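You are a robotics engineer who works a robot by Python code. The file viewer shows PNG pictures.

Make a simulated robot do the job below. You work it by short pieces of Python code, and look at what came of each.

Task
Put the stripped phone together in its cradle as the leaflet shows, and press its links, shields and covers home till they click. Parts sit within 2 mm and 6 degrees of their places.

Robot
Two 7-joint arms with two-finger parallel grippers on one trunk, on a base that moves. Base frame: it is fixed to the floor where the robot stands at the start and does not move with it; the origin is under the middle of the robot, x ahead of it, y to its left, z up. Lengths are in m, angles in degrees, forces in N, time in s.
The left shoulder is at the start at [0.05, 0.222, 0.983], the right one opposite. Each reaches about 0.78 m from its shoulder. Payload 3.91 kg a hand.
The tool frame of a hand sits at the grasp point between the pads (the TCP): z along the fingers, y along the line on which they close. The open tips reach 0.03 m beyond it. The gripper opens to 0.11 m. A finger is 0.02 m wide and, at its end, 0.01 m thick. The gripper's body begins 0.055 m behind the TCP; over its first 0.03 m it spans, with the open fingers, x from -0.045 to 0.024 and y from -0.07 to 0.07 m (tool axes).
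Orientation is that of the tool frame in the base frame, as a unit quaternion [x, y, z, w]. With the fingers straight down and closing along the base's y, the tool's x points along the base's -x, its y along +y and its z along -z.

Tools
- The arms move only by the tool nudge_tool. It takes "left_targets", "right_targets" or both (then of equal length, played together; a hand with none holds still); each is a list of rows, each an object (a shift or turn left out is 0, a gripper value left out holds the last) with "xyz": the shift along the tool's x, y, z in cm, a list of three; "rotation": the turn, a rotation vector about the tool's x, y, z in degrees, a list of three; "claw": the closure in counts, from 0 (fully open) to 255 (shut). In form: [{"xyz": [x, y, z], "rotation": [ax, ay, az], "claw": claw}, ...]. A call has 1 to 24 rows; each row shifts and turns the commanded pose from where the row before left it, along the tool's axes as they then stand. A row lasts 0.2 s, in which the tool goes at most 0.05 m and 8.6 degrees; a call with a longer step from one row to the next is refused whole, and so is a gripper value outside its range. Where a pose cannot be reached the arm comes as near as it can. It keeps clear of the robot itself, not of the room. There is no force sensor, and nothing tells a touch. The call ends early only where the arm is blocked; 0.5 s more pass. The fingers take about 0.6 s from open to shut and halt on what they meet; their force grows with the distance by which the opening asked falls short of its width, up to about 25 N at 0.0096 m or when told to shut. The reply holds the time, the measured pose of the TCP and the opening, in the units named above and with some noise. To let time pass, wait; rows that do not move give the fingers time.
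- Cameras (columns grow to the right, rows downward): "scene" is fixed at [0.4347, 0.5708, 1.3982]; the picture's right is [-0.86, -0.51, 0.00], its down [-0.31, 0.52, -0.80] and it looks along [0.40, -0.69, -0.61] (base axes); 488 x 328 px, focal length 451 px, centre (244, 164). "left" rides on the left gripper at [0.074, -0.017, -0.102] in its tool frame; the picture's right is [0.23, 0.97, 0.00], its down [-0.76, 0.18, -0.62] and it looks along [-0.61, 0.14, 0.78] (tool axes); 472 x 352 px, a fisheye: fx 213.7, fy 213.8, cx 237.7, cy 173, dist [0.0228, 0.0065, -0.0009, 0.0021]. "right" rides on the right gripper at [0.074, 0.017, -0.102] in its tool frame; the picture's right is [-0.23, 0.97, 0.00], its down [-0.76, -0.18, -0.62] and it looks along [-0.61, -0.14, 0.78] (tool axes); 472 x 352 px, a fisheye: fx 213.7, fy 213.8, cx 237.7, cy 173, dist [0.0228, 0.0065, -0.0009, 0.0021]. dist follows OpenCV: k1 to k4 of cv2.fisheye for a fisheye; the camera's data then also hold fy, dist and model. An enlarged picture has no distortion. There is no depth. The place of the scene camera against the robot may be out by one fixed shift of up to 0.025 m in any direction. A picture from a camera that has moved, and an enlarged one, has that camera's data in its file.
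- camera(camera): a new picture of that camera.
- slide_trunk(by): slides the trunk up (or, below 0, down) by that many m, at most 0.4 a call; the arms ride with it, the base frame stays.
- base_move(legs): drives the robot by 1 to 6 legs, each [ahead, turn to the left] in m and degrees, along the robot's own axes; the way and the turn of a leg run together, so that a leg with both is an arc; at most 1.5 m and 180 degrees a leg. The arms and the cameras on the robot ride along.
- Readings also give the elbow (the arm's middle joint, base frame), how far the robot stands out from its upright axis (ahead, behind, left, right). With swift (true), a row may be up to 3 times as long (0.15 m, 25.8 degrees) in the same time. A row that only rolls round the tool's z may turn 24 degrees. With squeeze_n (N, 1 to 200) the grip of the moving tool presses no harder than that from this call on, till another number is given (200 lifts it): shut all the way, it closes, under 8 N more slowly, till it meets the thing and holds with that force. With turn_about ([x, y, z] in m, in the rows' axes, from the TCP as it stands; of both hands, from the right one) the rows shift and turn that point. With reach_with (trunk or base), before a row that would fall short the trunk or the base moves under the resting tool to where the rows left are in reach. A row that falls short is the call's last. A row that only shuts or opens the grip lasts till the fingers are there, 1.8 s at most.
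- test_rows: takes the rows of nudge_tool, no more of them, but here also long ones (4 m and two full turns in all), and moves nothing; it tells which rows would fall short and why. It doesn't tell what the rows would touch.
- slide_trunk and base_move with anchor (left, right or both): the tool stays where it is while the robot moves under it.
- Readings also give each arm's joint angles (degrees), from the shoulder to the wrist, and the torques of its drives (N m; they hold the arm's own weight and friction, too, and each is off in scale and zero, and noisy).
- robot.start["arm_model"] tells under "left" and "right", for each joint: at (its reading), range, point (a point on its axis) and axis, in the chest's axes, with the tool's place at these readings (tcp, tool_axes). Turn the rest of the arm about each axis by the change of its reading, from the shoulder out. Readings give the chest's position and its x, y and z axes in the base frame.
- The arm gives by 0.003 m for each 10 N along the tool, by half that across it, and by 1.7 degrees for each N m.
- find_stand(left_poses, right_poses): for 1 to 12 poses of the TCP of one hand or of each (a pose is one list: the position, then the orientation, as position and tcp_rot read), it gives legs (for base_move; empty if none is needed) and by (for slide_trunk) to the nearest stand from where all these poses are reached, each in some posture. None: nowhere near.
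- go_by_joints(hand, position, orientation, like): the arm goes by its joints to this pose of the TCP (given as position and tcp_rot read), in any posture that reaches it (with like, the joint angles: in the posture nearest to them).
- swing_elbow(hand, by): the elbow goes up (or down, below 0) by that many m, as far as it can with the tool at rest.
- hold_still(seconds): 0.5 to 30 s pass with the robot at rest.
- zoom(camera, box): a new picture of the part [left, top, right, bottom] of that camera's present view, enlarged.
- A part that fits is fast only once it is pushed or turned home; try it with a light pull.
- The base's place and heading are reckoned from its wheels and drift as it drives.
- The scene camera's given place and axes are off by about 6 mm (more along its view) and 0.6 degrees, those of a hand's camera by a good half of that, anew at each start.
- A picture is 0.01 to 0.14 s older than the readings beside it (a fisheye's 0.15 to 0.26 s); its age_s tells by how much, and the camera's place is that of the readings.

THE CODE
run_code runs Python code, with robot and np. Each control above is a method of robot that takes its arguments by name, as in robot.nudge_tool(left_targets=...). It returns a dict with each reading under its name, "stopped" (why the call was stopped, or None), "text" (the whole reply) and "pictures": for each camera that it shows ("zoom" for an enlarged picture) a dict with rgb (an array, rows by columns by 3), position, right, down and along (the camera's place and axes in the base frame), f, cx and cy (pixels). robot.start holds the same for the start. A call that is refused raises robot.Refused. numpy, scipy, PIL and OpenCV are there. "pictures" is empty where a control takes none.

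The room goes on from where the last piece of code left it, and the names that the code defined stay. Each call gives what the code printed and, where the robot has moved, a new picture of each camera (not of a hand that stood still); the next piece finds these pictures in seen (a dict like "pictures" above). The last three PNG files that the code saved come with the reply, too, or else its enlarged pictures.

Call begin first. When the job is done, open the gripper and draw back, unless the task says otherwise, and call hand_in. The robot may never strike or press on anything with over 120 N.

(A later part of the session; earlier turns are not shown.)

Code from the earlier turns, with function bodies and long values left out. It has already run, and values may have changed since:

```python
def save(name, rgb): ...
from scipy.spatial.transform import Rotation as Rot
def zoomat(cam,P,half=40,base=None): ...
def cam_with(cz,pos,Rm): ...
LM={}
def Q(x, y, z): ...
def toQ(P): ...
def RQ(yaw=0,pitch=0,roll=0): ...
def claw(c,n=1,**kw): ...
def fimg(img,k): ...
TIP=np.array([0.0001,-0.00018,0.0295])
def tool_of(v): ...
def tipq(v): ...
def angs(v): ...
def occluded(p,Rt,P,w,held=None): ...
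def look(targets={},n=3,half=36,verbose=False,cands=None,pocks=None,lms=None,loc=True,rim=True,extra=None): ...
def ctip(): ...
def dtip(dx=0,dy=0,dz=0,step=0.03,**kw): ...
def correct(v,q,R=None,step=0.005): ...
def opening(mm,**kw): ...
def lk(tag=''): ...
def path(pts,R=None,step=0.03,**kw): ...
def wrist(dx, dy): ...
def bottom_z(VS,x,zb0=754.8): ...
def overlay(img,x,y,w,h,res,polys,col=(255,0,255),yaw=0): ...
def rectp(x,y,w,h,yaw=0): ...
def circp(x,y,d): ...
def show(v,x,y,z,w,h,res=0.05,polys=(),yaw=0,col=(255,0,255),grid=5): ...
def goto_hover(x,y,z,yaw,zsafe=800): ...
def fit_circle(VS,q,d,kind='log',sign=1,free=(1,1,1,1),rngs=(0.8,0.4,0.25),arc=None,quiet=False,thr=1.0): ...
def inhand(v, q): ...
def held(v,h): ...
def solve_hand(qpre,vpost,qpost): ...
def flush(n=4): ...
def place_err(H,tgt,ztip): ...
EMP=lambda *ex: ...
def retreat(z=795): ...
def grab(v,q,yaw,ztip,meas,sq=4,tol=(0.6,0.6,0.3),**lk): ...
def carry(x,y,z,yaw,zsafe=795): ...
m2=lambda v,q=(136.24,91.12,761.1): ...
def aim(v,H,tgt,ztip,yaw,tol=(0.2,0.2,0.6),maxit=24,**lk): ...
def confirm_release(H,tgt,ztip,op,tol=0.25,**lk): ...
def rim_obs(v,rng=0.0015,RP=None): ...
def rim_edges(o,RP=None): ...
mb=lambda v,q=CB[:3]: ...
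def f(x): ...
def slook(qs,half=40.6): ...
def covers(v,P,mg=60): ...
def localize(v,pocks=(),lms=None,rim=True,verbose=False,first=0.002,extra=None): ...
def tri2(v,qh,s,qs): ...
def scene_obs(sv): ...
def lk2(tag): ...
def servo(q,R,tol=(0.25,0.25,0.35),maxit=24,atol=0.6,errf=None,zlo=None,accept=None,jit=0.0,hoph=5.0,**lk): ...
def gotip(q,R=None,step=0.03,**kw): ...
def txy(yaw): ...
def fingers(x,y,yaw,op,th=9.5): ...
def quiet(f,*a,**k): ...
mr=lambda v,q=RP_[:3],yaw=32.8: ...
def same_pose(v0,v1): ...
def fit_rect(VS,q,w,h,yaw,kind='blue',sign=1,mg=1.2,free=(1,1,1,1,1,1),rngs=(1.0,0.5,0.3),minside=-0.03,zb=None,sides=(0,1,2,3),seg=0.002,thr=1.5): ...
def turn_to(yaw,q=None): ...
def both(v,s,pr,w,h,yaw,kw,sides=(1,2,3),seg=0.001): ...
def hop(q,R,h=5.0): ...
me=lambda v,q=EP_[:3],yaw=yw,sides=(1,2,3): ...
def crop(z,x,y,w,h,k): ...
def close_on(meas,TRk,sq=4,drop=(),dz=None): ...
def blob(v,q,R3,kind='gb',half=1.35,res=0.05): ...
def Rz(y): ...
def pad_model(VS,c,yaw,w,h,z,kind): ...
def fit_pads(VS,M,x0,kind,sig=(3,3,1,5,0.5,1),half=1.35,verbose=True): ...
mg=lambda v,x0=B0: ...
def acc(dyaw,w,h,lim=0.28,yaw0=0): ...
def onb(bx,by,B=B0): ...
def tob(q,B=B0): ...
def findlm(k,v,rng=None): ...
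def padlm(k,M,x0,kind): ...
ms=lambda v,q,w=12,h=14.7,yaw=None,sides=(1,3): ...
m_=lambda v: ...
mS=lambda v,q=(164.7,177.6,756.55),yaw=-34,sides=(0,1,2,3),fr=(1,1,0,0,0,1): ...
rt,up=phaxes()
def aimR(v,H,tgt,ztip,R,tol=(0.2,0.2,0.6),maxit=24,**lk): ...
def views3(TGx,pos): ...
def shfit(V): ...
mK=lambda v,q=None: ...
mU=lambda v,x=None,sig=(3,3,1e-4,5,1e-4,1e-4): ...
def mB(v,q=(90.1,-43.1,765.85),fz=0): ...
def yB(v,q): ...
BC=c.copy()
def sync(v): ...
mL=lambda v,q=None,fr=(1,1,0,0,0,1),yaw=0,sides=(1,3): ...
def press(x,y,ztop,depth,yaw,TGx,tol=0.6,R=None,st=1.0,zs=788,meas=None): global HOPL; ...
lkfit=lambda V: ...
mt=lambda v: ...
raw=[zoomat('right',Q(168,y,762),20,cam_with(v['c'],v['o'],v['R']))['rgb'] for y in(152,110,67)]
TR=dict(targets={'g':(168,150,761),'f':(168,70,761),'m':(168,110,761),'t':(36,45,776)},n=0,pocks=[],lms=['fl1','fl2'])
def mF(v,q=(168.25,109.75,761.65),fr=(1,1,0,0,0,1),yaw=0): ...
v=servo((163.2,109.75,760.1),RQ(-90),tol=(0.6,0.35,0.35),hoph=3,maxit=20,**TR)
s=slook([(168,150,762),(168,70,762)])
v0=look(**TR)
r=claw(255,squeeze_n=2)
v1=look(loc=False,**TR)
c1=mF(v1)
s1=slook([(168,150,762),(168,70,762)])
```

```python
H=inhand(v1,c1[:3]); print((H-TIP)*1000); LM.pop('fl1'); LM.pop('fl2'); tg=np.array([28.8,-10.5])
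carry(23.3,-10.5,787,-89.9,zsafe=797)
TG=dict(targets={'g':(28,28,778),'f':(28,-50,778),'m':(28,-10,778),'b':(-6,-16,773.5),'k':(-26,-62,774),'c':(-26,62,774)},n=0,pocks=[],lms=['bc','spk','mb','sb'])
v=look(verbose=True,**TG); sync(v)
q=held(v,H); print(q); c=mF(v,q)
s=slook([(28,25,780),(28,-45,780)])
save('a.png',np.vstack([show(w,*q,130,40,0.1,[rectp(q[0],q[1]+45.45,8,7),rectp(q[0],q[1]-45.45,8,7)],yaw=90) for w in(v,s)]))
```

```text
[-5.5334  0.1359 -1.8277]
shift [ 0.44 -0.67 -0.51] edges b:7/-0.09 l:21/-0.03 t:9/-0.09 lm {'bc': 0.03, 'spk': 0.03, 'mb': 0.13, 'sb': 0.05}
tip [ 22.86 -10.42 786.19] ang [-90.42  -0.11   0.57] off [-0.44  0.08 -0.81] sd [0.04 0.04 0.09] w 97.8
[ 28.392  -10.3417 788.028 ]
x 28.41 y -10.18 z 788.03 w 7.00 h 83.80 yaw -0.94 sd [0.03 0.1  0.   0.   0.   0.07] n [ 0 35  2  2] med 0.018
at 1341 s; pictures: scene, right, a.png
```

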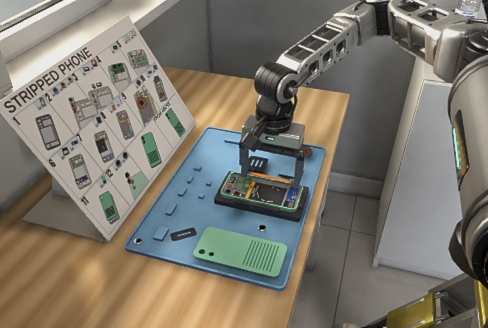

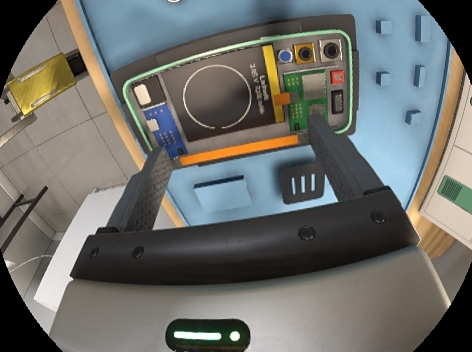

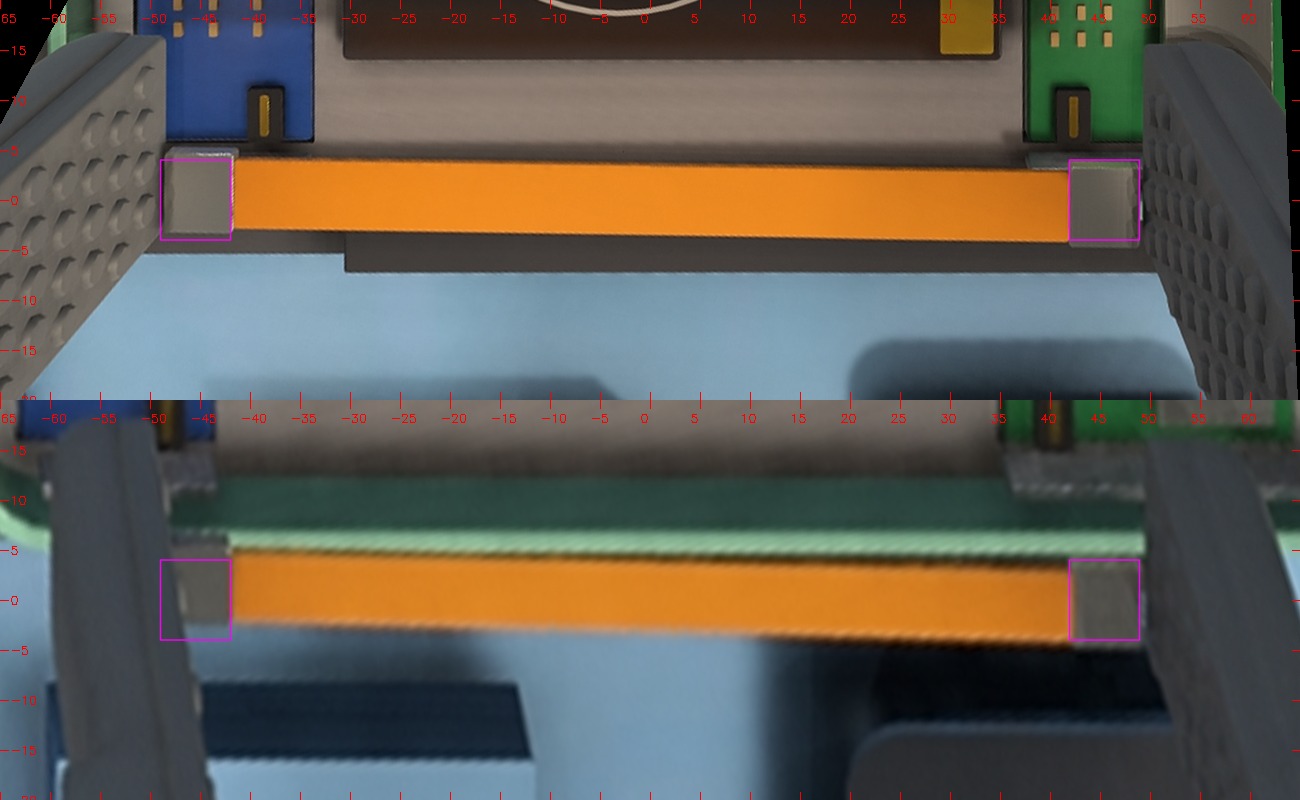

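```python
H=inhand(v,c[:3]); HOPL=0.6
dy=c[5]-v['ang'][0]; print(dy)
v=aim(v,H,tg,775.3,-dy,tol=(0.3,0.3,0.5),jit=0.25,atol=0.8,accept=acc(dy,8,91,0.55),maxit=30,**TG)
q=held(v,H); print(q); c=mF(v,q)
s=slook([(28,25,776),(28,-45,776)])
save('a.png',np.vstack([show(w,*tg,q[2],130,40,0.1,[rectp(tg[0],tg[1]+45.45,8,7),rectp(tg[0],tg[1]-45.45,8,7)],yaw=90) for w in(v,s)]))
```

```text
89.47912088469312
tip [ 23.49 -11.05 776.31] ang [-90.42  -0.09   0.68] off [ 0.24 -0.31  0.51] sd [0.04 0.04 0.07] w 97.8
tip [ 23.31 -10.33 774.85] ang [-89.51   0.08  -0.14] off [0.3  0.09 0.06] sd [0.04 0.04 0.07] w 97.8
m2 a 237 tip [ 23.57 -10.04 775.07] ang [-89.51   0.08  -0.14] off [0.59 0.64 0.05] sd [0.04 0.04 0.07] w 97.8
m2 a 295 tip [ 22.86 -10.5  775.03] ang [-89.03  -0.37  -0.07] off [-0.01  0.45 -0.07] sd [0.04 0.04 0.07] w 97.8
m2 a 271 tip [ 23.81 -10.52 775.91] ang [-89.55   0.13  -0.31] off [0.84 0.53 0.74] sd [0.04 0.04 0.07] w 97.8
m2 a 114 tip [ 22.97 -10.65 775.96] ang [-89.5   0.1  -0.2] off [0.11 0.46 0.92] sd [0.04 0.04 0.07] w 97.8
tip [ 22.94 -10.68 774.93] ang [-89.55   0.11  -0.26] off [0.08 0.43 0.88] sd [0.04 0.04 0.06] w 97.8
m2 a 230 tip [ 23.84 -11.06 775.29] ang [-89.58  -0.22   0.3 ] off [0.9  0.1  0.43] sd [0.04 0.04 0.07] w 97.8
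m1 a 113 tip [ 23.7  -10.42 775.7 ] ang [-89.56   0.16  -0.29] off [0.83 0.72 0.84] sd [0.04 0.04 0.07] w 97.8
m2 a  42 tip [ 23.75 -10.87 775.26] ang [-89.54   0.16  -0.29] off [0.93 0.31 0.45] sd [0.04 0.04 0.07] w 97.8
m2 a 120 tip [ 23.84 -10.72 775.7 ] ang [-89.26  -0.12  -0.11] off [1.07 0.46 0.88] sd [0.04 0.04 0.07] w 97.8
m1 a  19 tip [ 23.8  -10.74 775.96] ang [-89.24  -0.12  -0.12] off [1.11 0.53 1.18] sd [0.04 0.04 0.07] w 97.8
m2 a 184 tip [ 23.29 -10.92 775.87] ang [-89.25  -0.11  -0.11] off [0.69 0.39 1.2 ] sd [0.04 0.04 0.07] w 97.8
tip [ 23.24 -10.87 774.93] ang [-89.23  -0.2   -0.14] off [0.63 0.45 1.25] sd [0.04 0.04 0.07] w 97.8
  ok after 13 e [-0.02  0.   -0.37] a [ 0.23 -0.09 -0.25]
[ 28.7801 -10.498  776.7745]
x 28.75 y -10.69 z 776.77 w 7.00 h 83.80 yaw 0.67 sd [0.03 0.12 0.   0.   0.   0.07] n [ 0 35  1  1] med 0.027
at 1372 s; pictures: scene, right, a.png
```

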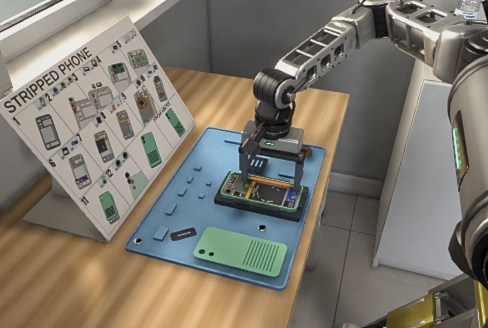

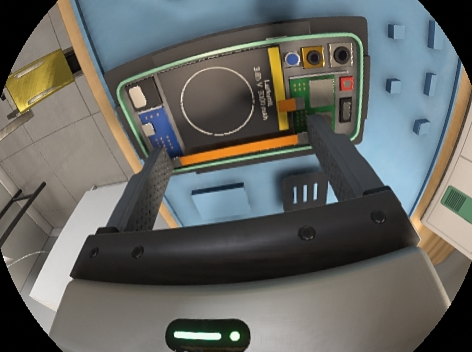

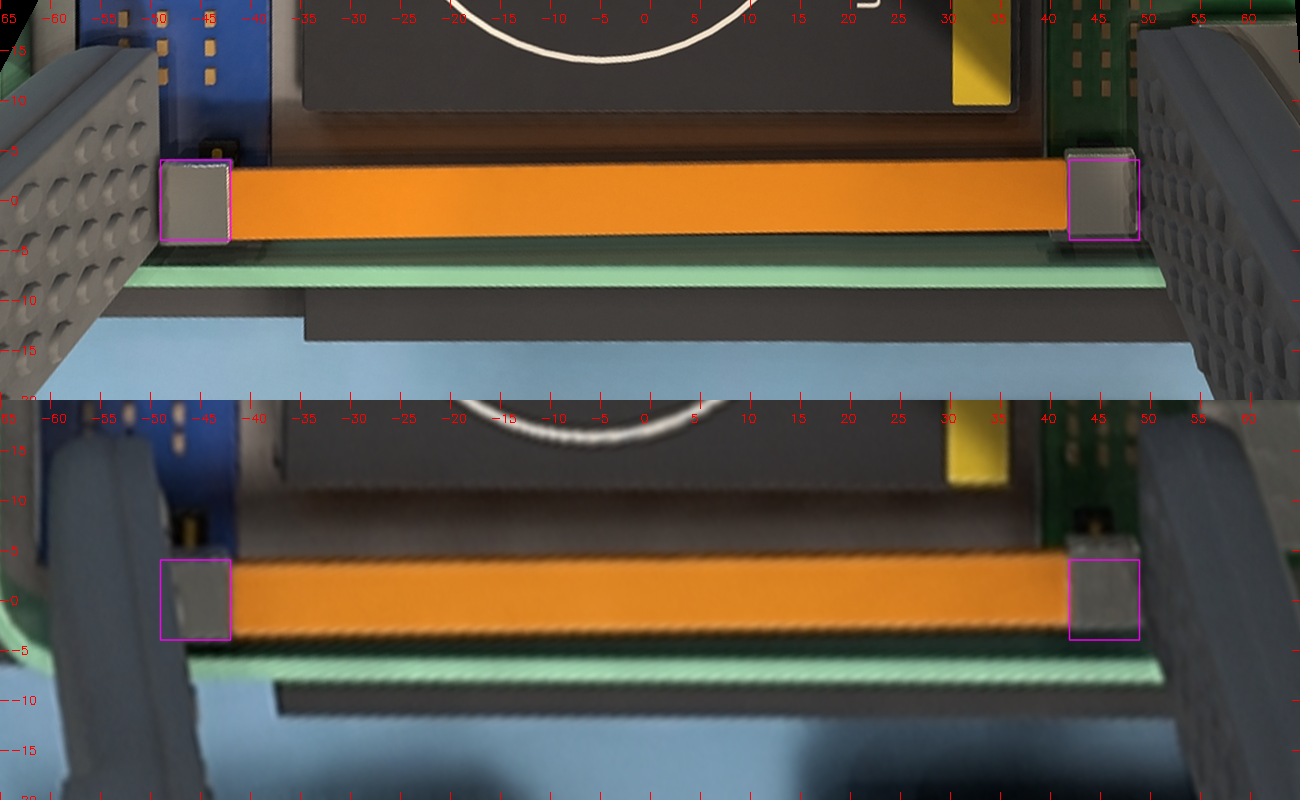

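```python
H=inhand(v,c[:3]); dy=c[5]-v['ang'][0]; print(dy)
v=servo((0,0,0),RQ(-dy),errf=place_err(H,tg,775.25),tol=(0.3,0.3,0.5),jit=0.25,atol=0.8,accept=acc(dy,8,91,0.5),maxit=30,**TG)
q=held(v,H); print(q); c=mF(v,q)
a=show(v,*tg,q[2],130,30,0.1,[rectp(tg[0],tg[1]+45.45,8,7),rectp(tg[0],tg[1]-45.45,8,7)],yaw=90)
if v['ok'] and abs(c[5])<0.45:
    opening(102); v=look(**TG); c=mF(v,(*tg,773.6),fr=(1,1,1,0,0,1))
save('a.png',np.vstack([a,show(v,*tg,c[2],130,30,0.1,[rectp(tg[0],tg[1]+45.45,8,7),rectp(tg[0],tg[1]-45.45,8,7)],yaw=90)]))
```

```text
89.89959854317213
tip [ 23.27 -10.86 774.94] ang [-89.23  -0.2   -0.14] off [0.66 0.45 1.26] sd [0.04 0.04 0.07] w 97.8
m1 a 214 tip [ 22.64 -11.09 774.58] ang [-89.76  -0.2   -0.15] off [0.01 0.05 0.6 ] sd [0.04 0.04 0.06] w 97.8
tip [ 23.74  -9.72 776.06] ang [-89.71  -0.24  -0.15] off [0.18 1.11 1.08] sd [0.04 0.04 0.07] w 97.8
m2 a 359 tip [ 23.63 -10.82 775.  ] ang [-89.76   0.26  -0.32] off [0.62 0.36 0.73] sd [0.04 0.04 0.07] w 97.8
m2 a 125 tip [ 23.64 -10.71 776.21] ang [-89.79   0.05   0.34] off [0.72 0.43 1.88] sd [0.04 0.04 0.07] w 97.8
m2 a 302 tip [ 22.76 -10.85 775.75] ang [-89.72   0.03   0.37] off [-0.08  0.27  1.61] sd [0.04 0.04 0.07] w 97.8
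m1 a 343 tip [ 23.74 -10.44 775.12] ang [-90.24   0.06   0.33] off [0.81 0.64 1.06] sd [0.04 0.04 0.07] w 97.8
m1 a 278 tip [ 22.97  -9.89 775.59] ang [-90.23  -0.02   0.35] off [0.11 1.21 1.52] sd [0.04 0.04 0.07] w 97.8
tip [ 23.4  -11.35 775.63] ang [-90.27  -0.04   0.32] off [0.24 0.69 1.56] sd [0.04 0.04 0.07] w 97.8
tip [ 23.06 -10.36 775.66] ang [-90.27   0.04   0.29] off [0.2  0.74 1.58] sd [0.04 0.04 0.07] w 97.8
m2 a 229 tip [ 22.93 -10.24 775.11] ang [-90.27   0.04   0.28] off [0.   0.96 1.15] sd [0.04 0.04 0.07] w 97.8
m1 a 114 tip [ 22.28 -10.4  774.94] ang [-90.26  -0.23  -0.15] off [-0.71  0.84  0.97] sd [0.04 0.04 0.07] w 97.8
m2 a 342 tip [ 22.78 -10.25 775.24] ang [-90.26  -0.24  -0.15] off [-0.29  1.07  1.3 ] sd [0.04 0.04 0.07] w 97.8
m1 a  91 tip [ 21.8  -10.51 775.44] ang [-89.76  -0.18  -0.15] off [-1.32  0.8   1.52] sd [0.04 0.04 0.07] w 97.8
m0 a  21 tip [ 23.66  -9.91 774.94] ang [-89.69   0.27  -0.28] off [0.35 1.45 1.1 ] sd [0.04 0.04 0.07] w 97.8
m2 a 222 tip [ 23.73 -10.15 775.65] ang [-89.72  -0.17  -0.21] off [0.38 1.31 1.74] sd [0.04 0.04 0.07] w 97.8
m1 a 108 tip [ 23.12 -10.13 775.6 ] ang [-89.73  -0.14  -0.17] off [-0.18  1.43  1.7 ] sd [0.04 0.04 0.07] w 97.8
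m2 a 200 tip [ 23.24 -10.68 774.94] ang [-89.69  -0.07  -0.14] off [-0.17  0.97  1.1 ] sd [0.04 0.04 0.07] w 97.8
  ok after 17 e [-0.04 -0.04 -0.31] a [ 0.1  -0.12 -0.22]
[ 28.7555 -10.5424 776.7723]
x 28.79 y -10.52 z 776.77 w 7.00 h 83.80 yaw 0.21 sd [0.03 0.08 0.   0.   0.   0.07] n [ 0 35  2  2] med 0.013
tip [ 23.29 -10.67 774.94] ang [-89.69  -0.07  -0.14] off [-0.12  0.98  1.1 ] sd [0.04 0.04 0.07] w 102.0
x 28.85 y -10.51 z 773.75 w 7.00 h 83.80 yaw 0.13 sd [0.16 0.09 0.24 0.   0.   0.07] n [ 0 35  2  2] med 0.009
at 1414 s; pictures: scene, right, a.png
```

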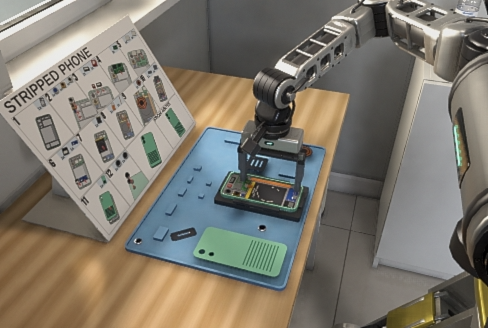

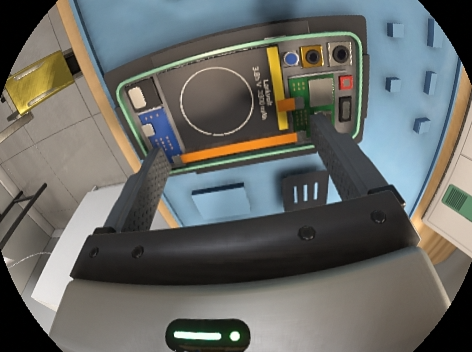

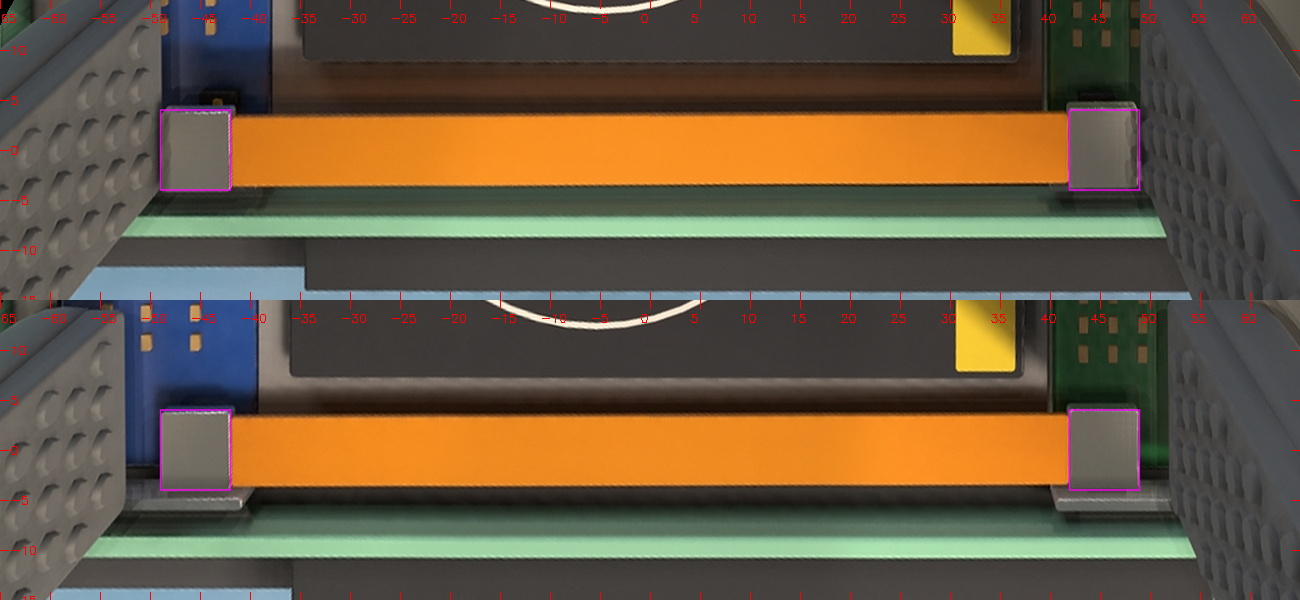

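```python
retreat(797); claw(255,squeeze_n=20)
TGf=dict(targets={'g':(24,32,773),'f':(24,-52,773),'m':(28,-10,774),'b':(-6,-16,773.5),'k':(-26,-62,774),'c':(-26,62,774)},n=0,pocks=[],lms=['bc','spk','mb','sb'])
POSF=[(100,-10,800,-90),(50,-30,800,-90)]
VF=views3(TGf,POSF)
flfit=lambda V: (fit_rect(V,(28.8,-10.5,773.8),7,83.8,0,kind='rb',sign=-1,mg=1.2,seg=0.0023,free=(1,1,1,0,0,1),rngs=(1.2,0.5,0.3)),fit_pads(V,*LM['mb']['pads']),fit_pads(V,*LM['sb']['pads']),fit_rect(V,(4.0,26.4,774.3),8,11,0,kind='rb',sign=-1,mg=1,seg=0.0015,free=(1,1,1,0,0,1),rngs=(1.2,0.5,0.3)))
preF=flfit(VF)
Rt6=Rot.from_rotvec(up*np.radians(6))*RQ(-90)
TGq=dict(targets={'m':(28,-5,774),'f':(20,-52,773),'b':(-6,-16,773.5),'k':(-26,-62,774),'c':(-26,62,774),'l':(-30,25,775)},n=0,pocks=[],lms=['bc','spk','sb'])
mq=lambda v: fit_rect([v],(28.8,-10.5,773.8),7,83.8,0,kind='rb',sign=-1,mg=1.2,seg=0.0023,free=(1,1,0,0,0,1),minside=-9,rngs=(1.2,0.5,0.3),sides=(1,2,3))[[0,1,5]]
v=press(19.4,35,774.8,4.5,-90,TGq,R=Rt6,meas=mq)
s=slook([(28,35,774)])
save('a.png',np.hstack([show(w,22,30,773.8,50,50,0.08,[rectp(28.8,35,8,7)]) for w in (look(**TGf),s)]))
dtip(dz=10,step=0.003)
```

```text
tip [100.22 -10.28 800.4 ] ang [-90.23  -0.01   0.33] off [ 0.22 -0.28  0.4 ] sd [0.06 0.12 0.19] w 0.1
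tip [ 50.23 -29.46 800.25] ang [-90.13  -0.05   0.35] off [0.23 0.54 0.25] sd [0.04 0.06 0.1 ] w 0.1
x 28.95 y -10.59 z 773.67 w 7.00 h 83.80 yaw 0.17 sd [0.02 0.06 0.09 0.   0.   0.04] n [35 70  4  4] med 0.020
x 10.28 y 45.18 z 771.70 yaw -0.01 roll -0.04 pitch -0.14 sd [0.02 0.01 0.07 0.1  0.34 0.37] 24 rms 0.020
x 10.07 y -60.91 z 771.97 yaw 0.18 roll 0.10 pitch -0.14 sd [0.01 0.01 0.03 0.05 0.18 0.13] 30 rms 0.017
x 3.99 y 26.38 z 774.30 w 8.00 h 11.00 yaw -0.00 sd [0.2  0.31 0.99 0.   0.   1.45] n [0 5 0 3] med 0.015
tip [ 19.17  35.5  789.36] ang [-90.43   5.76   0.71] off [-0.23  0.5   1.36] sd [0.06 0.05 0.09] w 0.1
tip [ 19.31  35.3  780.09] ang [-90.42   5.74   0.68] off [-0.09  0.3   1.29] sd [0.06 0.05 0.09] w 0.1
tip [ 19.45  35.36 776.54] ang [-90.48   5.88   0.68] off [0.05 0.36 0.71] sd [0.06 0.05 0.09] w 0.1
  ok after 1 e [ 0.05  0.36 -0.76] a [-0.03  0.69  0.55]
  cz 774.8 tip [ 19.39  35.33 775.52] F~-0 ang [-90.4   5.8   0.7] [ 28.87 -10.36   0.28]
  cz 773.8 tip [ 19.34  35.42 774.76] F~1 ang [-90.4   5.9   0.7] [ 28.75 -10.24   0.32]
  cz 772.8 tip [ 19.49  35.53 774.7 ] F~4 ang [-90.4   6.    0.7] [ 28.4  -10.74   0.03]
  cz 771.8 tip [ 19.54  35.57 774.61] F~7 ang [-90.5   5.9   0.7] [ 28.43 -10.74  -0.01]
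  cz 770.8 tip [ 19.53  35.57 774.51] F~10 ang [-90.5   5.8   0.7] [ 28.41 -10.68  -0.01]
  cz 769.8 tip [ 19.52  35.57 774.47] F~13 ang [-90.5   5.8   0.7] [ 28.41 -10.72  -0.02]
  cz 768.8 tip [ 19.5   35.58 774.41] F~16 ang [-90.5   5.8   0.8] [ 28.41 -10.7    0.01]
tip [ 19.51  35.57 774.4 ] ang [-90.48   5.76   0.75] off [0.11 0.57 5.57] sd [0.06 0.05 0.09] w 0.1
at 1438 s; pictures: scene, right, a.png
```

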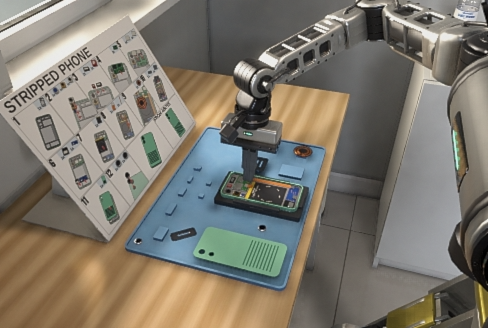

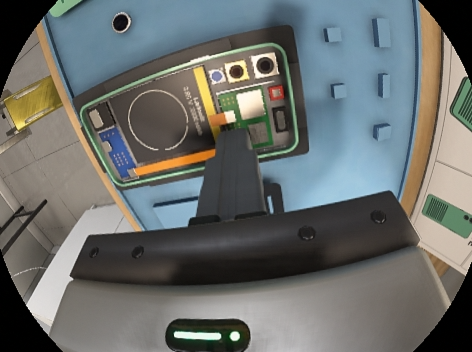

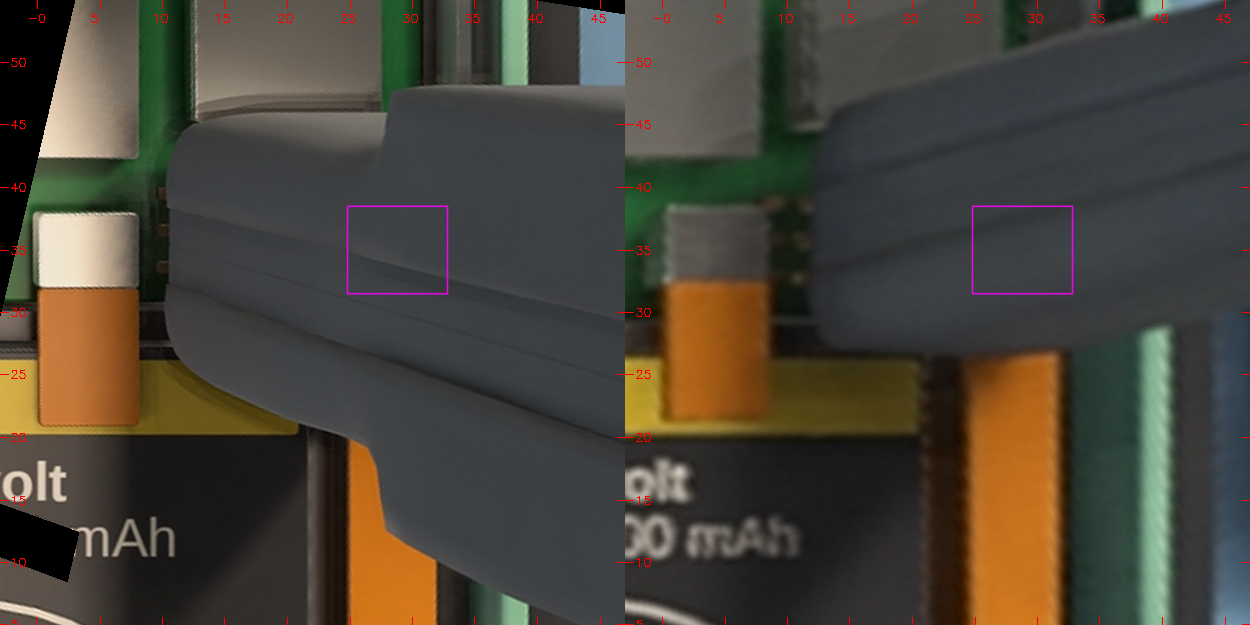

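```python
TGq=dict(targets={'m':(28,-10,774),'g':(20,32,773),'b':(-6,-16,773.5),'k':(-26,-62,774),'l':(-30,25,775),'f':(12,-60,772)},n=0,pocks=[],lms=['bc','spk','mb'])
v=press(19.3,-56,774.8,4.5,-90,TGq,R=Rt6,meas=mq)
dtip(dz=10,step=0.003); gotip((*ctip()[:2],800),step=0.01)
VF2=views3(TGf,POSF); postF=flfit(VF2)
save('a.png',np.vstack([show(w,20,-10.5,773.7,130,50,0.1,[rectp(tg[0],tg[1]+45.45,8,7),rectp(tg[0],tg[1]-45.45,8,7)],yaw=90) for w in(VF[0],VF2[0])]))
```

```text
tip [ 18.61 -55.79 788.97] ang [-90.43   5.81   0.68] off [-0.69  0.21  0.97] sd [0.05 0.04 0.11] w 0.1
tip [ 19.37 -56.11 777.76] ang [-90.39   5.88   0.76] off [ 0.07 -0.11 -1.04] sd [0.05 0.04 0.11] w 0.1
  ok after 0 e [ 0.07 -0.11  0.46] a [-0.05  0.77  0.47]
  cz 777.8 tip [ 19.33 -56.15 776.71] F~-0 ang [-90.4   5.8   0.7] [ 28.47 -10.53   0.28]
  cz 776.8 tip [ 19.27 -56.19 775.71] F~-0 ang [-90.4   5.9   0.7] [ 28.41 -10.53   0.17]
  cz 775.8 tip [ 19.29 -56.13 774.9 ] F~0 ang [-90.4   5.9   0.8] [ 28.43 -10.5    0.11]
  cz 774.8 tip [ 19.28 -56.13 774.67] F~3 ang [-90.4   5.9   0.8] [ 28.43 -10.36  -0.13]
  cz 773.8 tip [ 19.27 -56.13 774.59] F~6 ang [-90.4   5.8   0.8] [ 28.41 -10.35  -0.15]
  cz 772.8 tip [ 19.27 -56.14 774.48] F~9 ang [-90.4   5.7   0.8] [ 28.42 -10.37  -0.08]
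  cz 771.8 tip [ 19.27 -56.14 774.42] F~12 ang [-90.4   5.7   0.9] [ 28.42 -10.37  -0.09]
  cz 770.8 tip [ 19.25 -56.14 774.41] F~15 ang [-90.4   5.6   0.9] [ 28.41 -10.36  -0.07]
tip [ 99.8  -10.49 799.49] ang [-90.3    0.05   0.6 ] off [-0.2  -0.49 -0.51] sd [0.06 0.12 0.18] w 0.1
tip [ 50.93 -30.86 798.53] ang [-90.28   0.07   0.63] off [ 0.93 -0.86 -1.47] sd [0.04 0.06 0.09] w 0.1
x 28.45 y -10.55 z 773.80 w 7.00 h 83.80 yaw 0.17 sd [0.02 0.06 0.09 0.   0.   0.04] n [35 70  4  4] med 0.034
x 10.26 y 45.17 z 771.82 yaw -0.05 roll -0.03 pitch 0.07 sd [0.02 0.01 0.07 0.09 0.31 0.35] 24 rms 0.003
x 10.09 y -60.91 z 771.91 yaw 0.18 roll 0.10 pitch -0.13 sd [0.01 0.01 0.03 0.05 0.18 0.14] 30 rms 0.015
x 4.04 y 26.35 z 774.30 w 8.00 h 11.00 yaw 0.23 sd [0.2  0.32 0.99 0.   0.   1.4 ] n [0 5 0 4] med 0.014
at 1458 s; pictures: scene, right, a.png
```

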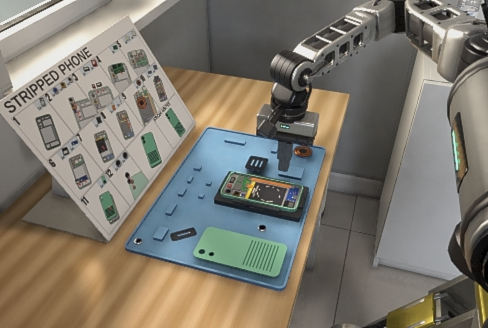

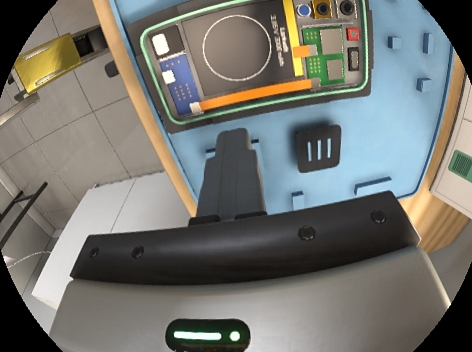

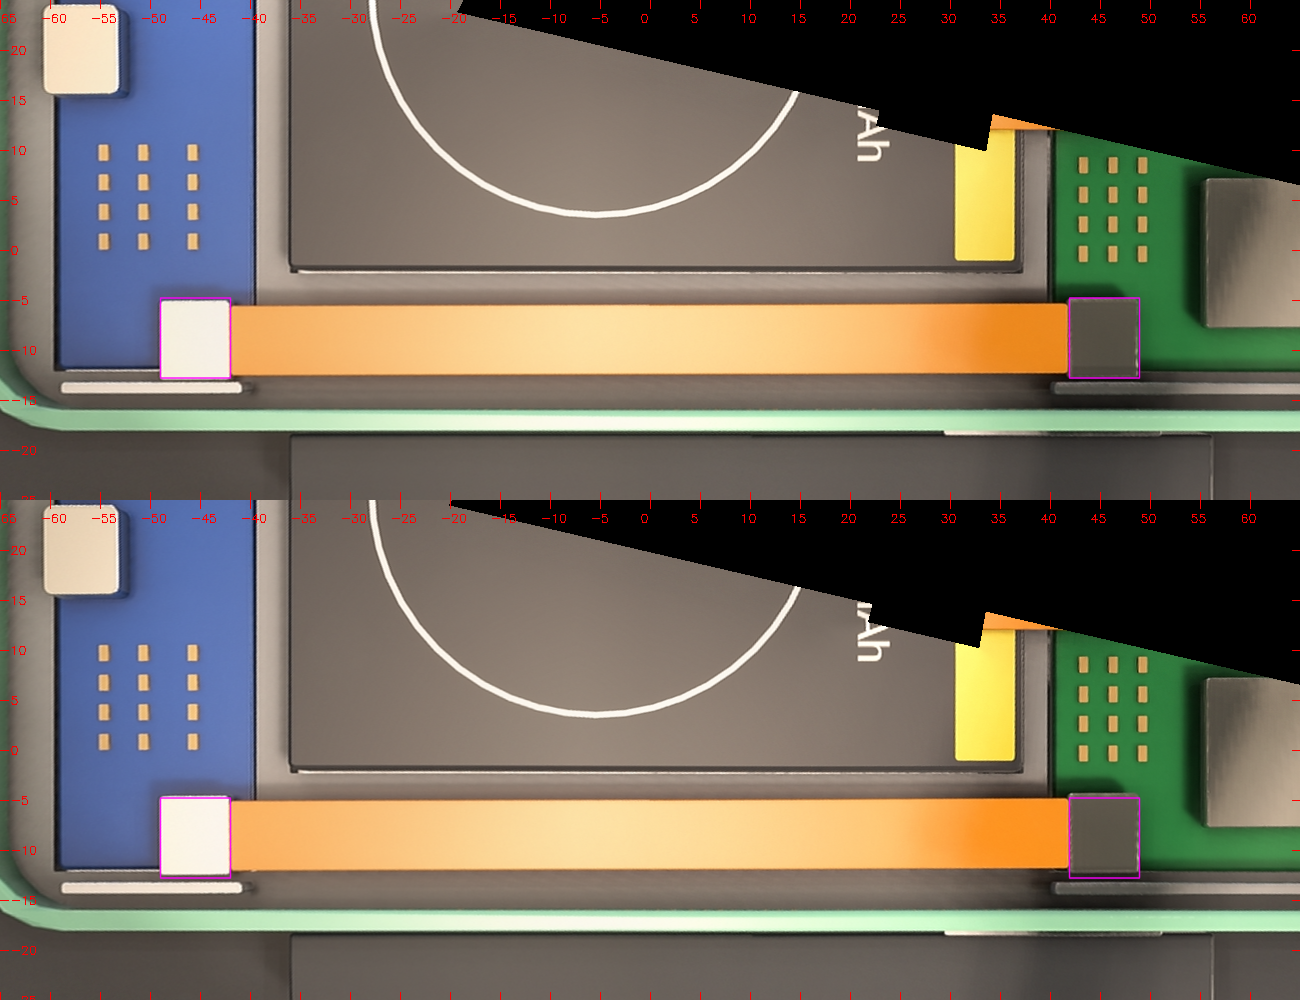

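```python
opening(108)
Rr=Rot.from_rotvec(rt*np.radians(1.2))*RQ(-90)   # near (-y) finger lower
gotip((22.3,-8.5,790),Rr,step=0.012)
TG=dict(targets={'g':(28,28,774),'f':(24,-52,774),'m':(28,-10,774),'b':(-6,-16,773.5),'k':(-26,-62,774),'c':(-26,62,774)},n=0,pocks=[],lms=['bc','spk','mb','sb'])
flush(1); v=look(**TG); sync(v); gotip((22.3,-8.5,778),step=0.004); v=look(**TG); sync(v); gotip((22.3,-8.5,775),step=0.002); HOPL=0.3
v=servo((22.3,-8.5,774.3),Rr,tol=(0.7,0.6,0.35),hoph=3,maxit=14,**TG)
p,Rm=tool_of(v); print('finger tips',[np.round(toQ(p+Rm@(TIP+[0,s_*0.054,0])),2) for s_ in(-1,1)])
c0=mF(v,(28.45,-10.55,773.8))
if v['ok']:
    r=claw(255,squeeze_n=2); print(r['right_width']); v1=look(**TG); c1=mF(v1,(28.45,-10.55,773.8))
    save('a.png',np.vstack([show(w,28.45,-10.5,773.8,130,30,0.1,[rectp(28.45,-10.5+45.45,8,7),rectp(28.45,-10.5-45.45,8,7)],yaw=90) for w in(v,v1)]))
    opening(108); dtip(dz=8,step=0.003)
```

```text
tip [ 22.51  -9.33 789.66] ang [-90.32  -0.08   1.45] off [ 0.21 -0.83 -0.34] sd [0.04 0.04 0.07] w 107.8
tip [ 22.72  -8.65 777.77] ang [-90.33   0.03   1.44] off [ 0.42 -0.15 -0.23] sd [0.04 0.04 0.07] w 107.8
tip [ 21.71  -8.15 775.52] ang [-90.29  -0.01   1.43] off [-0.59  0.35  0.52] sd [0.04 0.04 0.07] w 107.8
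tip [ 22.07  -9.14 774.42] ang [-90.32  -0.01   1.47] off [-0.53  0.3   0.41] sd [0.04 0.04 0.07] w 107.8
tip [ 21.72  -8.14 774.5 ] ang [-90.28   0.     1.43] off [-0.58  0.36  0.49] sd [0.04 0.04 0.07] w 107.8
  ok after 2 e [-0.58  0.36  0.2 ] a [-0.06  0.22  0.28]
finger tips [array([ 21.46, -62.12, 773.16]), array([ 21.98,  45.84, 775.85])]
x 28.43 y -10.49 z 773.80 w 7.00 h 83.80 yaw 0.15 sd [0.03 0.12 0.   0.   0.   0.07] n [ 0 35  1  1] med 0.021
0.0738
tip [ 21.62  -9.87 773.91] ang [-90.25   0.05   1.07] off [-0.68 -1.37 -0.1 ] sd [0.04 0.04 0.07] w 73.8
x 27.60 y -10.54 z 773.80 w 7.00 h 83.80 yaw -0.43 sd [0.04 3.   0.   0.   0.   0.08] n [ 0 32  0  0] med 0.026
at 1479 s; pictures: scene, right, a.png
```

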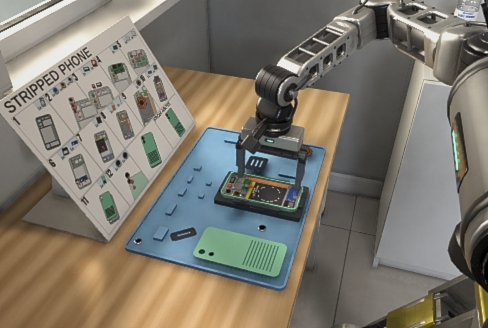

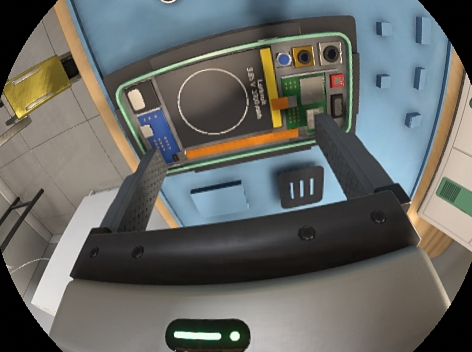

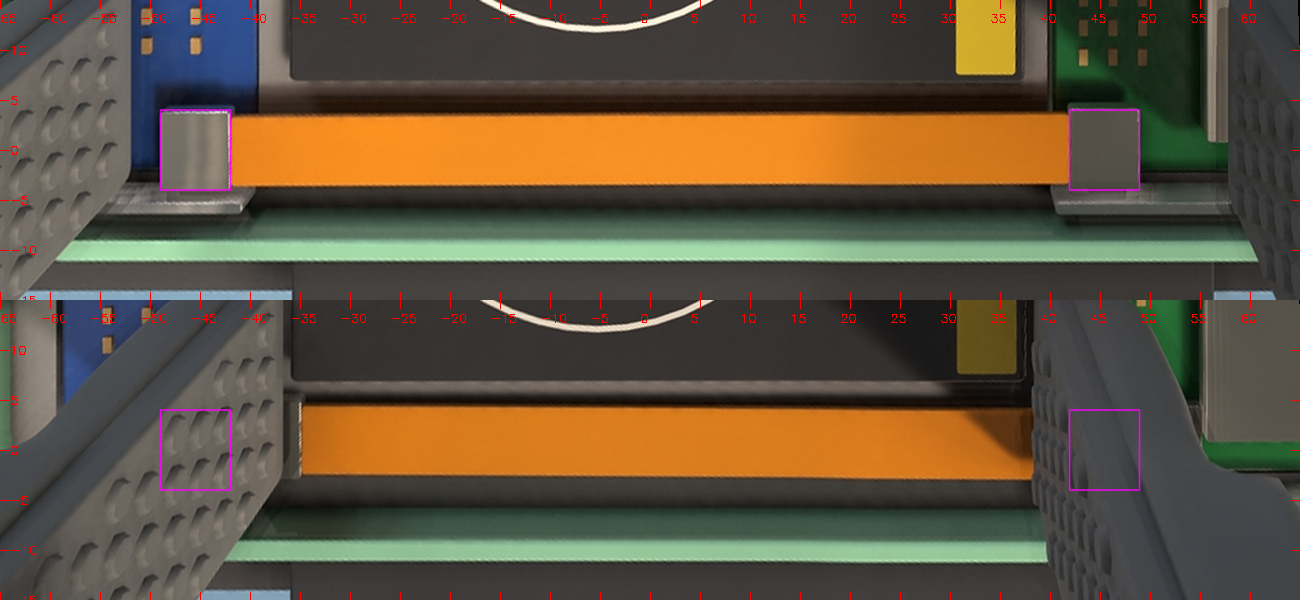

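```python
gotip((*ctip()[:2],800),RQ(-90),step=0.008)
TGf['targets']['g']=(24,36,773)
VF3=views3(TGf,POSF)
fit_pads(VF3,*LM['mb']['pads']);fit_pads(VF3,*LM['sb']['pads']);fit_circle(VF3,BC[:3],45.6,kind='log',sign=-1,arc=np.arange(0,360,7.5))
save('a.png',np.vstack([show(w,20,-5,772.5,140,50,0.1,[rectp(tg[0],tg[1]+45.45,8,7),rectp(tg[0],tg[1]-45.45,8,7)],yaw=90) for w in VF3]))
w=VF3[1]
save('b.png',np.hstack([zoomat('right',Q(28,y,773),20,cam_with(w['c'],w['o'],w['R']))['rgb'] for y in(-52,40)]))
```

```text
tip [100.4   -8.33 799.73] ang [-90.21  -0.1    0.6 ] off [ 0.4   1.67 -0.27] sd [0.06 0.21 0.33] w 107.3
tip [ 49.02 -28.92 800.  ] ang [-90.16  -0.09   0.54] off [-0.98  1.08 -0.  ] sd [0.05 0.07 0.1 ] w 107.3
x 10.01 y 44.81 z 771.50 yaw -0.01 roll -0.00 pitch -0.25 sd [0.02 0.02 0.08 0.11 0.34 0.37] 23 rms 0.221
x 10.11 y -61.22 z 771.70 yaw 0.13 roll -0.16 pitch -0.68 sd [0.01 0.01 0.03 0.06 0.25 0.17] 30 rms 0.047
x -6.11 y -15.88 z 773.50 d 45.57 sd [0.18 0.05 1.71 0.51] 48 med 0.011
at 1484 s; pictures: scene, right, a.png, b.png
```

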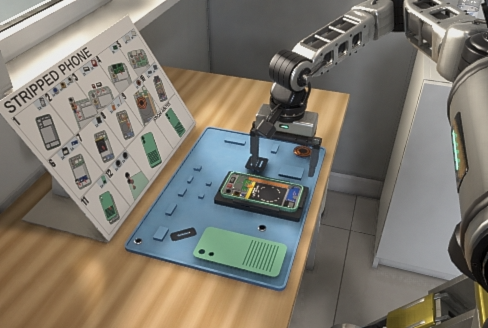

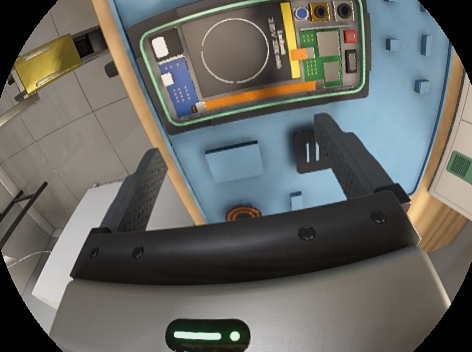

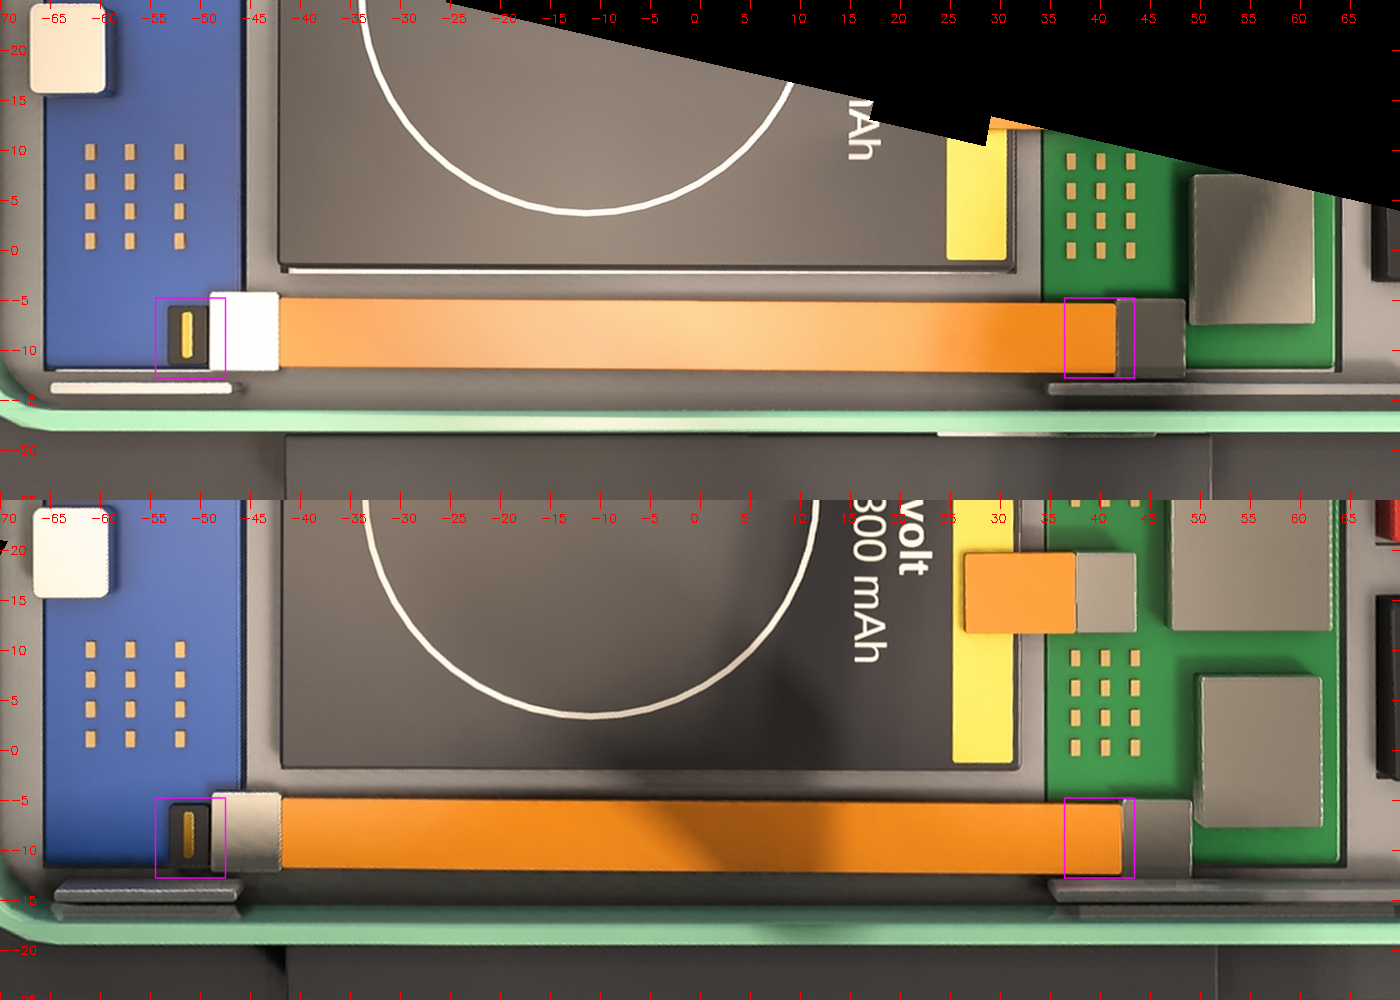

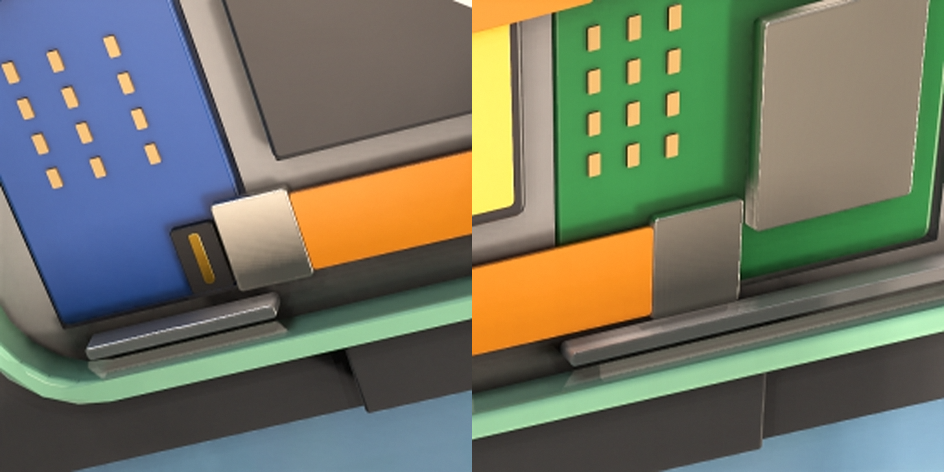

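```python
opening(30)
TGr=dict(targets={'g':(26,40,773),'f':(26,-54,773),'m':(28,-10,774),'b':(-6,-16,773.5),'k':(-26,-62,774),'c':(-26,62,774),'t':(24,66,776),'l':(-10,36,773)},n=0,pocks=[],lms=['spk'])
VR=views3(TGr,[(102,40,795,-90),(20,-10,800,-90),(45,110,795,-20),(10,0,795,0)])
for w in VR: print(w['info'])
pm=fit_pads(VR,*LM['mb']['pads']);ps=fit_pads(VR,*LM['sb']['pads']);cb=fit_circle(VR,BC[:3],45.6,kind='log',sign=-1,arc=np.arange(0,360,7.5))
fit_rect(VR,(4.0,26.4,774.3),8,11,0,kind='rb',sign=-1,mg=1,seg=0.0015,free=(1,1,1,0,0,1),rngs=(1.2,0.5,0.3))
shfit_=lambda V:(fit_rect(V,(-0.8,50.1,773.5),18,16,0,kind='green',sign=1,mg=2,free=(1,1,1,0,0,1),seg=0.0015,rngs=(0.8,0.4,0.3)),fit_rect(V,(20.2,51.1,773.5),15,12,0,kind='green',sign=1,mg=2,free=(1,1,1,0,0,1),seg=0.0015,rngs=(0.8,0.4,0.3)))
shfit_(VR)
save('a.png',np.vstack([np.hstack([show(w,28,y,773,20,22,0.05) for w in VR]) for y in(39,-52)]))
```

```text
tip [101.51  39.07 795.86] ang [-90.25  -0.03   0.49] off [-0.49 -0.93  0.86] sd [0.08 0.12 0.16] w 30.6
tip [ 20.77  -8.82 799.1 ] ang [-90.22   0.05   0.53] off [ 0.77  1.18 -0.9 ] sd [0.05 0.07 0.09] w 30.6
tip [ 45.38 110.21 796.55] ang [-20.48  -0.67   0.26] off [0.38 0.21 1.55] sd [0.09 0.09 0.21] w 30.6
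tip [ 10.44   0.56 795.41] ang [-0.45 -0.64 -0.17] off [0.44 0.56 0.41] sd [0.05 0.07 0.09] w 30.6
shift [0.16 0.69 0.32] edges b:17/-0.01 l:29/0.04 r:44/-0.01 t:3/-0.01 lm {'spk': 0.26}
shift [ 0.27  0.1  -0.14] edges b:13/-0.04 l:29/0.02 r:33/0.01 t:17/-0.03 lm {'spk': 0.22}
shift [-0.26  0.31  0.51] edges l:4/0.02 r:26/-0.03 t:17/-0.00 lm {}
shift [-0.52 -0.1  -0.17] edges b:10/-0.07 l:29/0.09 r:32/-0.04 t:5/0.06 lm {'spk': 0.24}
x 9.95 y 44.65 z 771.68 yaw -0.01 roll 0.03 pitch 0.07 sd [0.01 0.01 0.04 0.06 0.23 0.19] 48 rms 0.017
x 10.04 y -61.31 z 771.69 yaw 0.05 roll 0.01 pitch -0.11 sd [0.   0.01 0.01 0.03 0.13 0.07] 45 rms 0.028
x -6.13 y -16.01 z 773.45 d 45.60 sd [0.01 0.02 0.03 0.02] 140 med 0.027
x 4.04 y 26.48 z 774.12 w 8.00 h 11.00 yaw 0.30 sd [0.04 0.05 0.11 0.   0.   0.74] n [ 2 18  4  8] med 0.022
x -1.09 y 49.67 z 773.65 w 18.00 h 16.00 yaw -0.21 sd [0.04 0.04 0.14 0.   0.   0.35] n [ 7 21  9 18] med 0.017
x 19.94 y 50.65 z 773.58 w 15.00 h 12.00 yaw 0.17 sd [0.04 0.03 0.07 0.   0.   0.43] n [ 5 20 14 28] med 0.017
at 1501 s; pictures: scene, right, a.png
```

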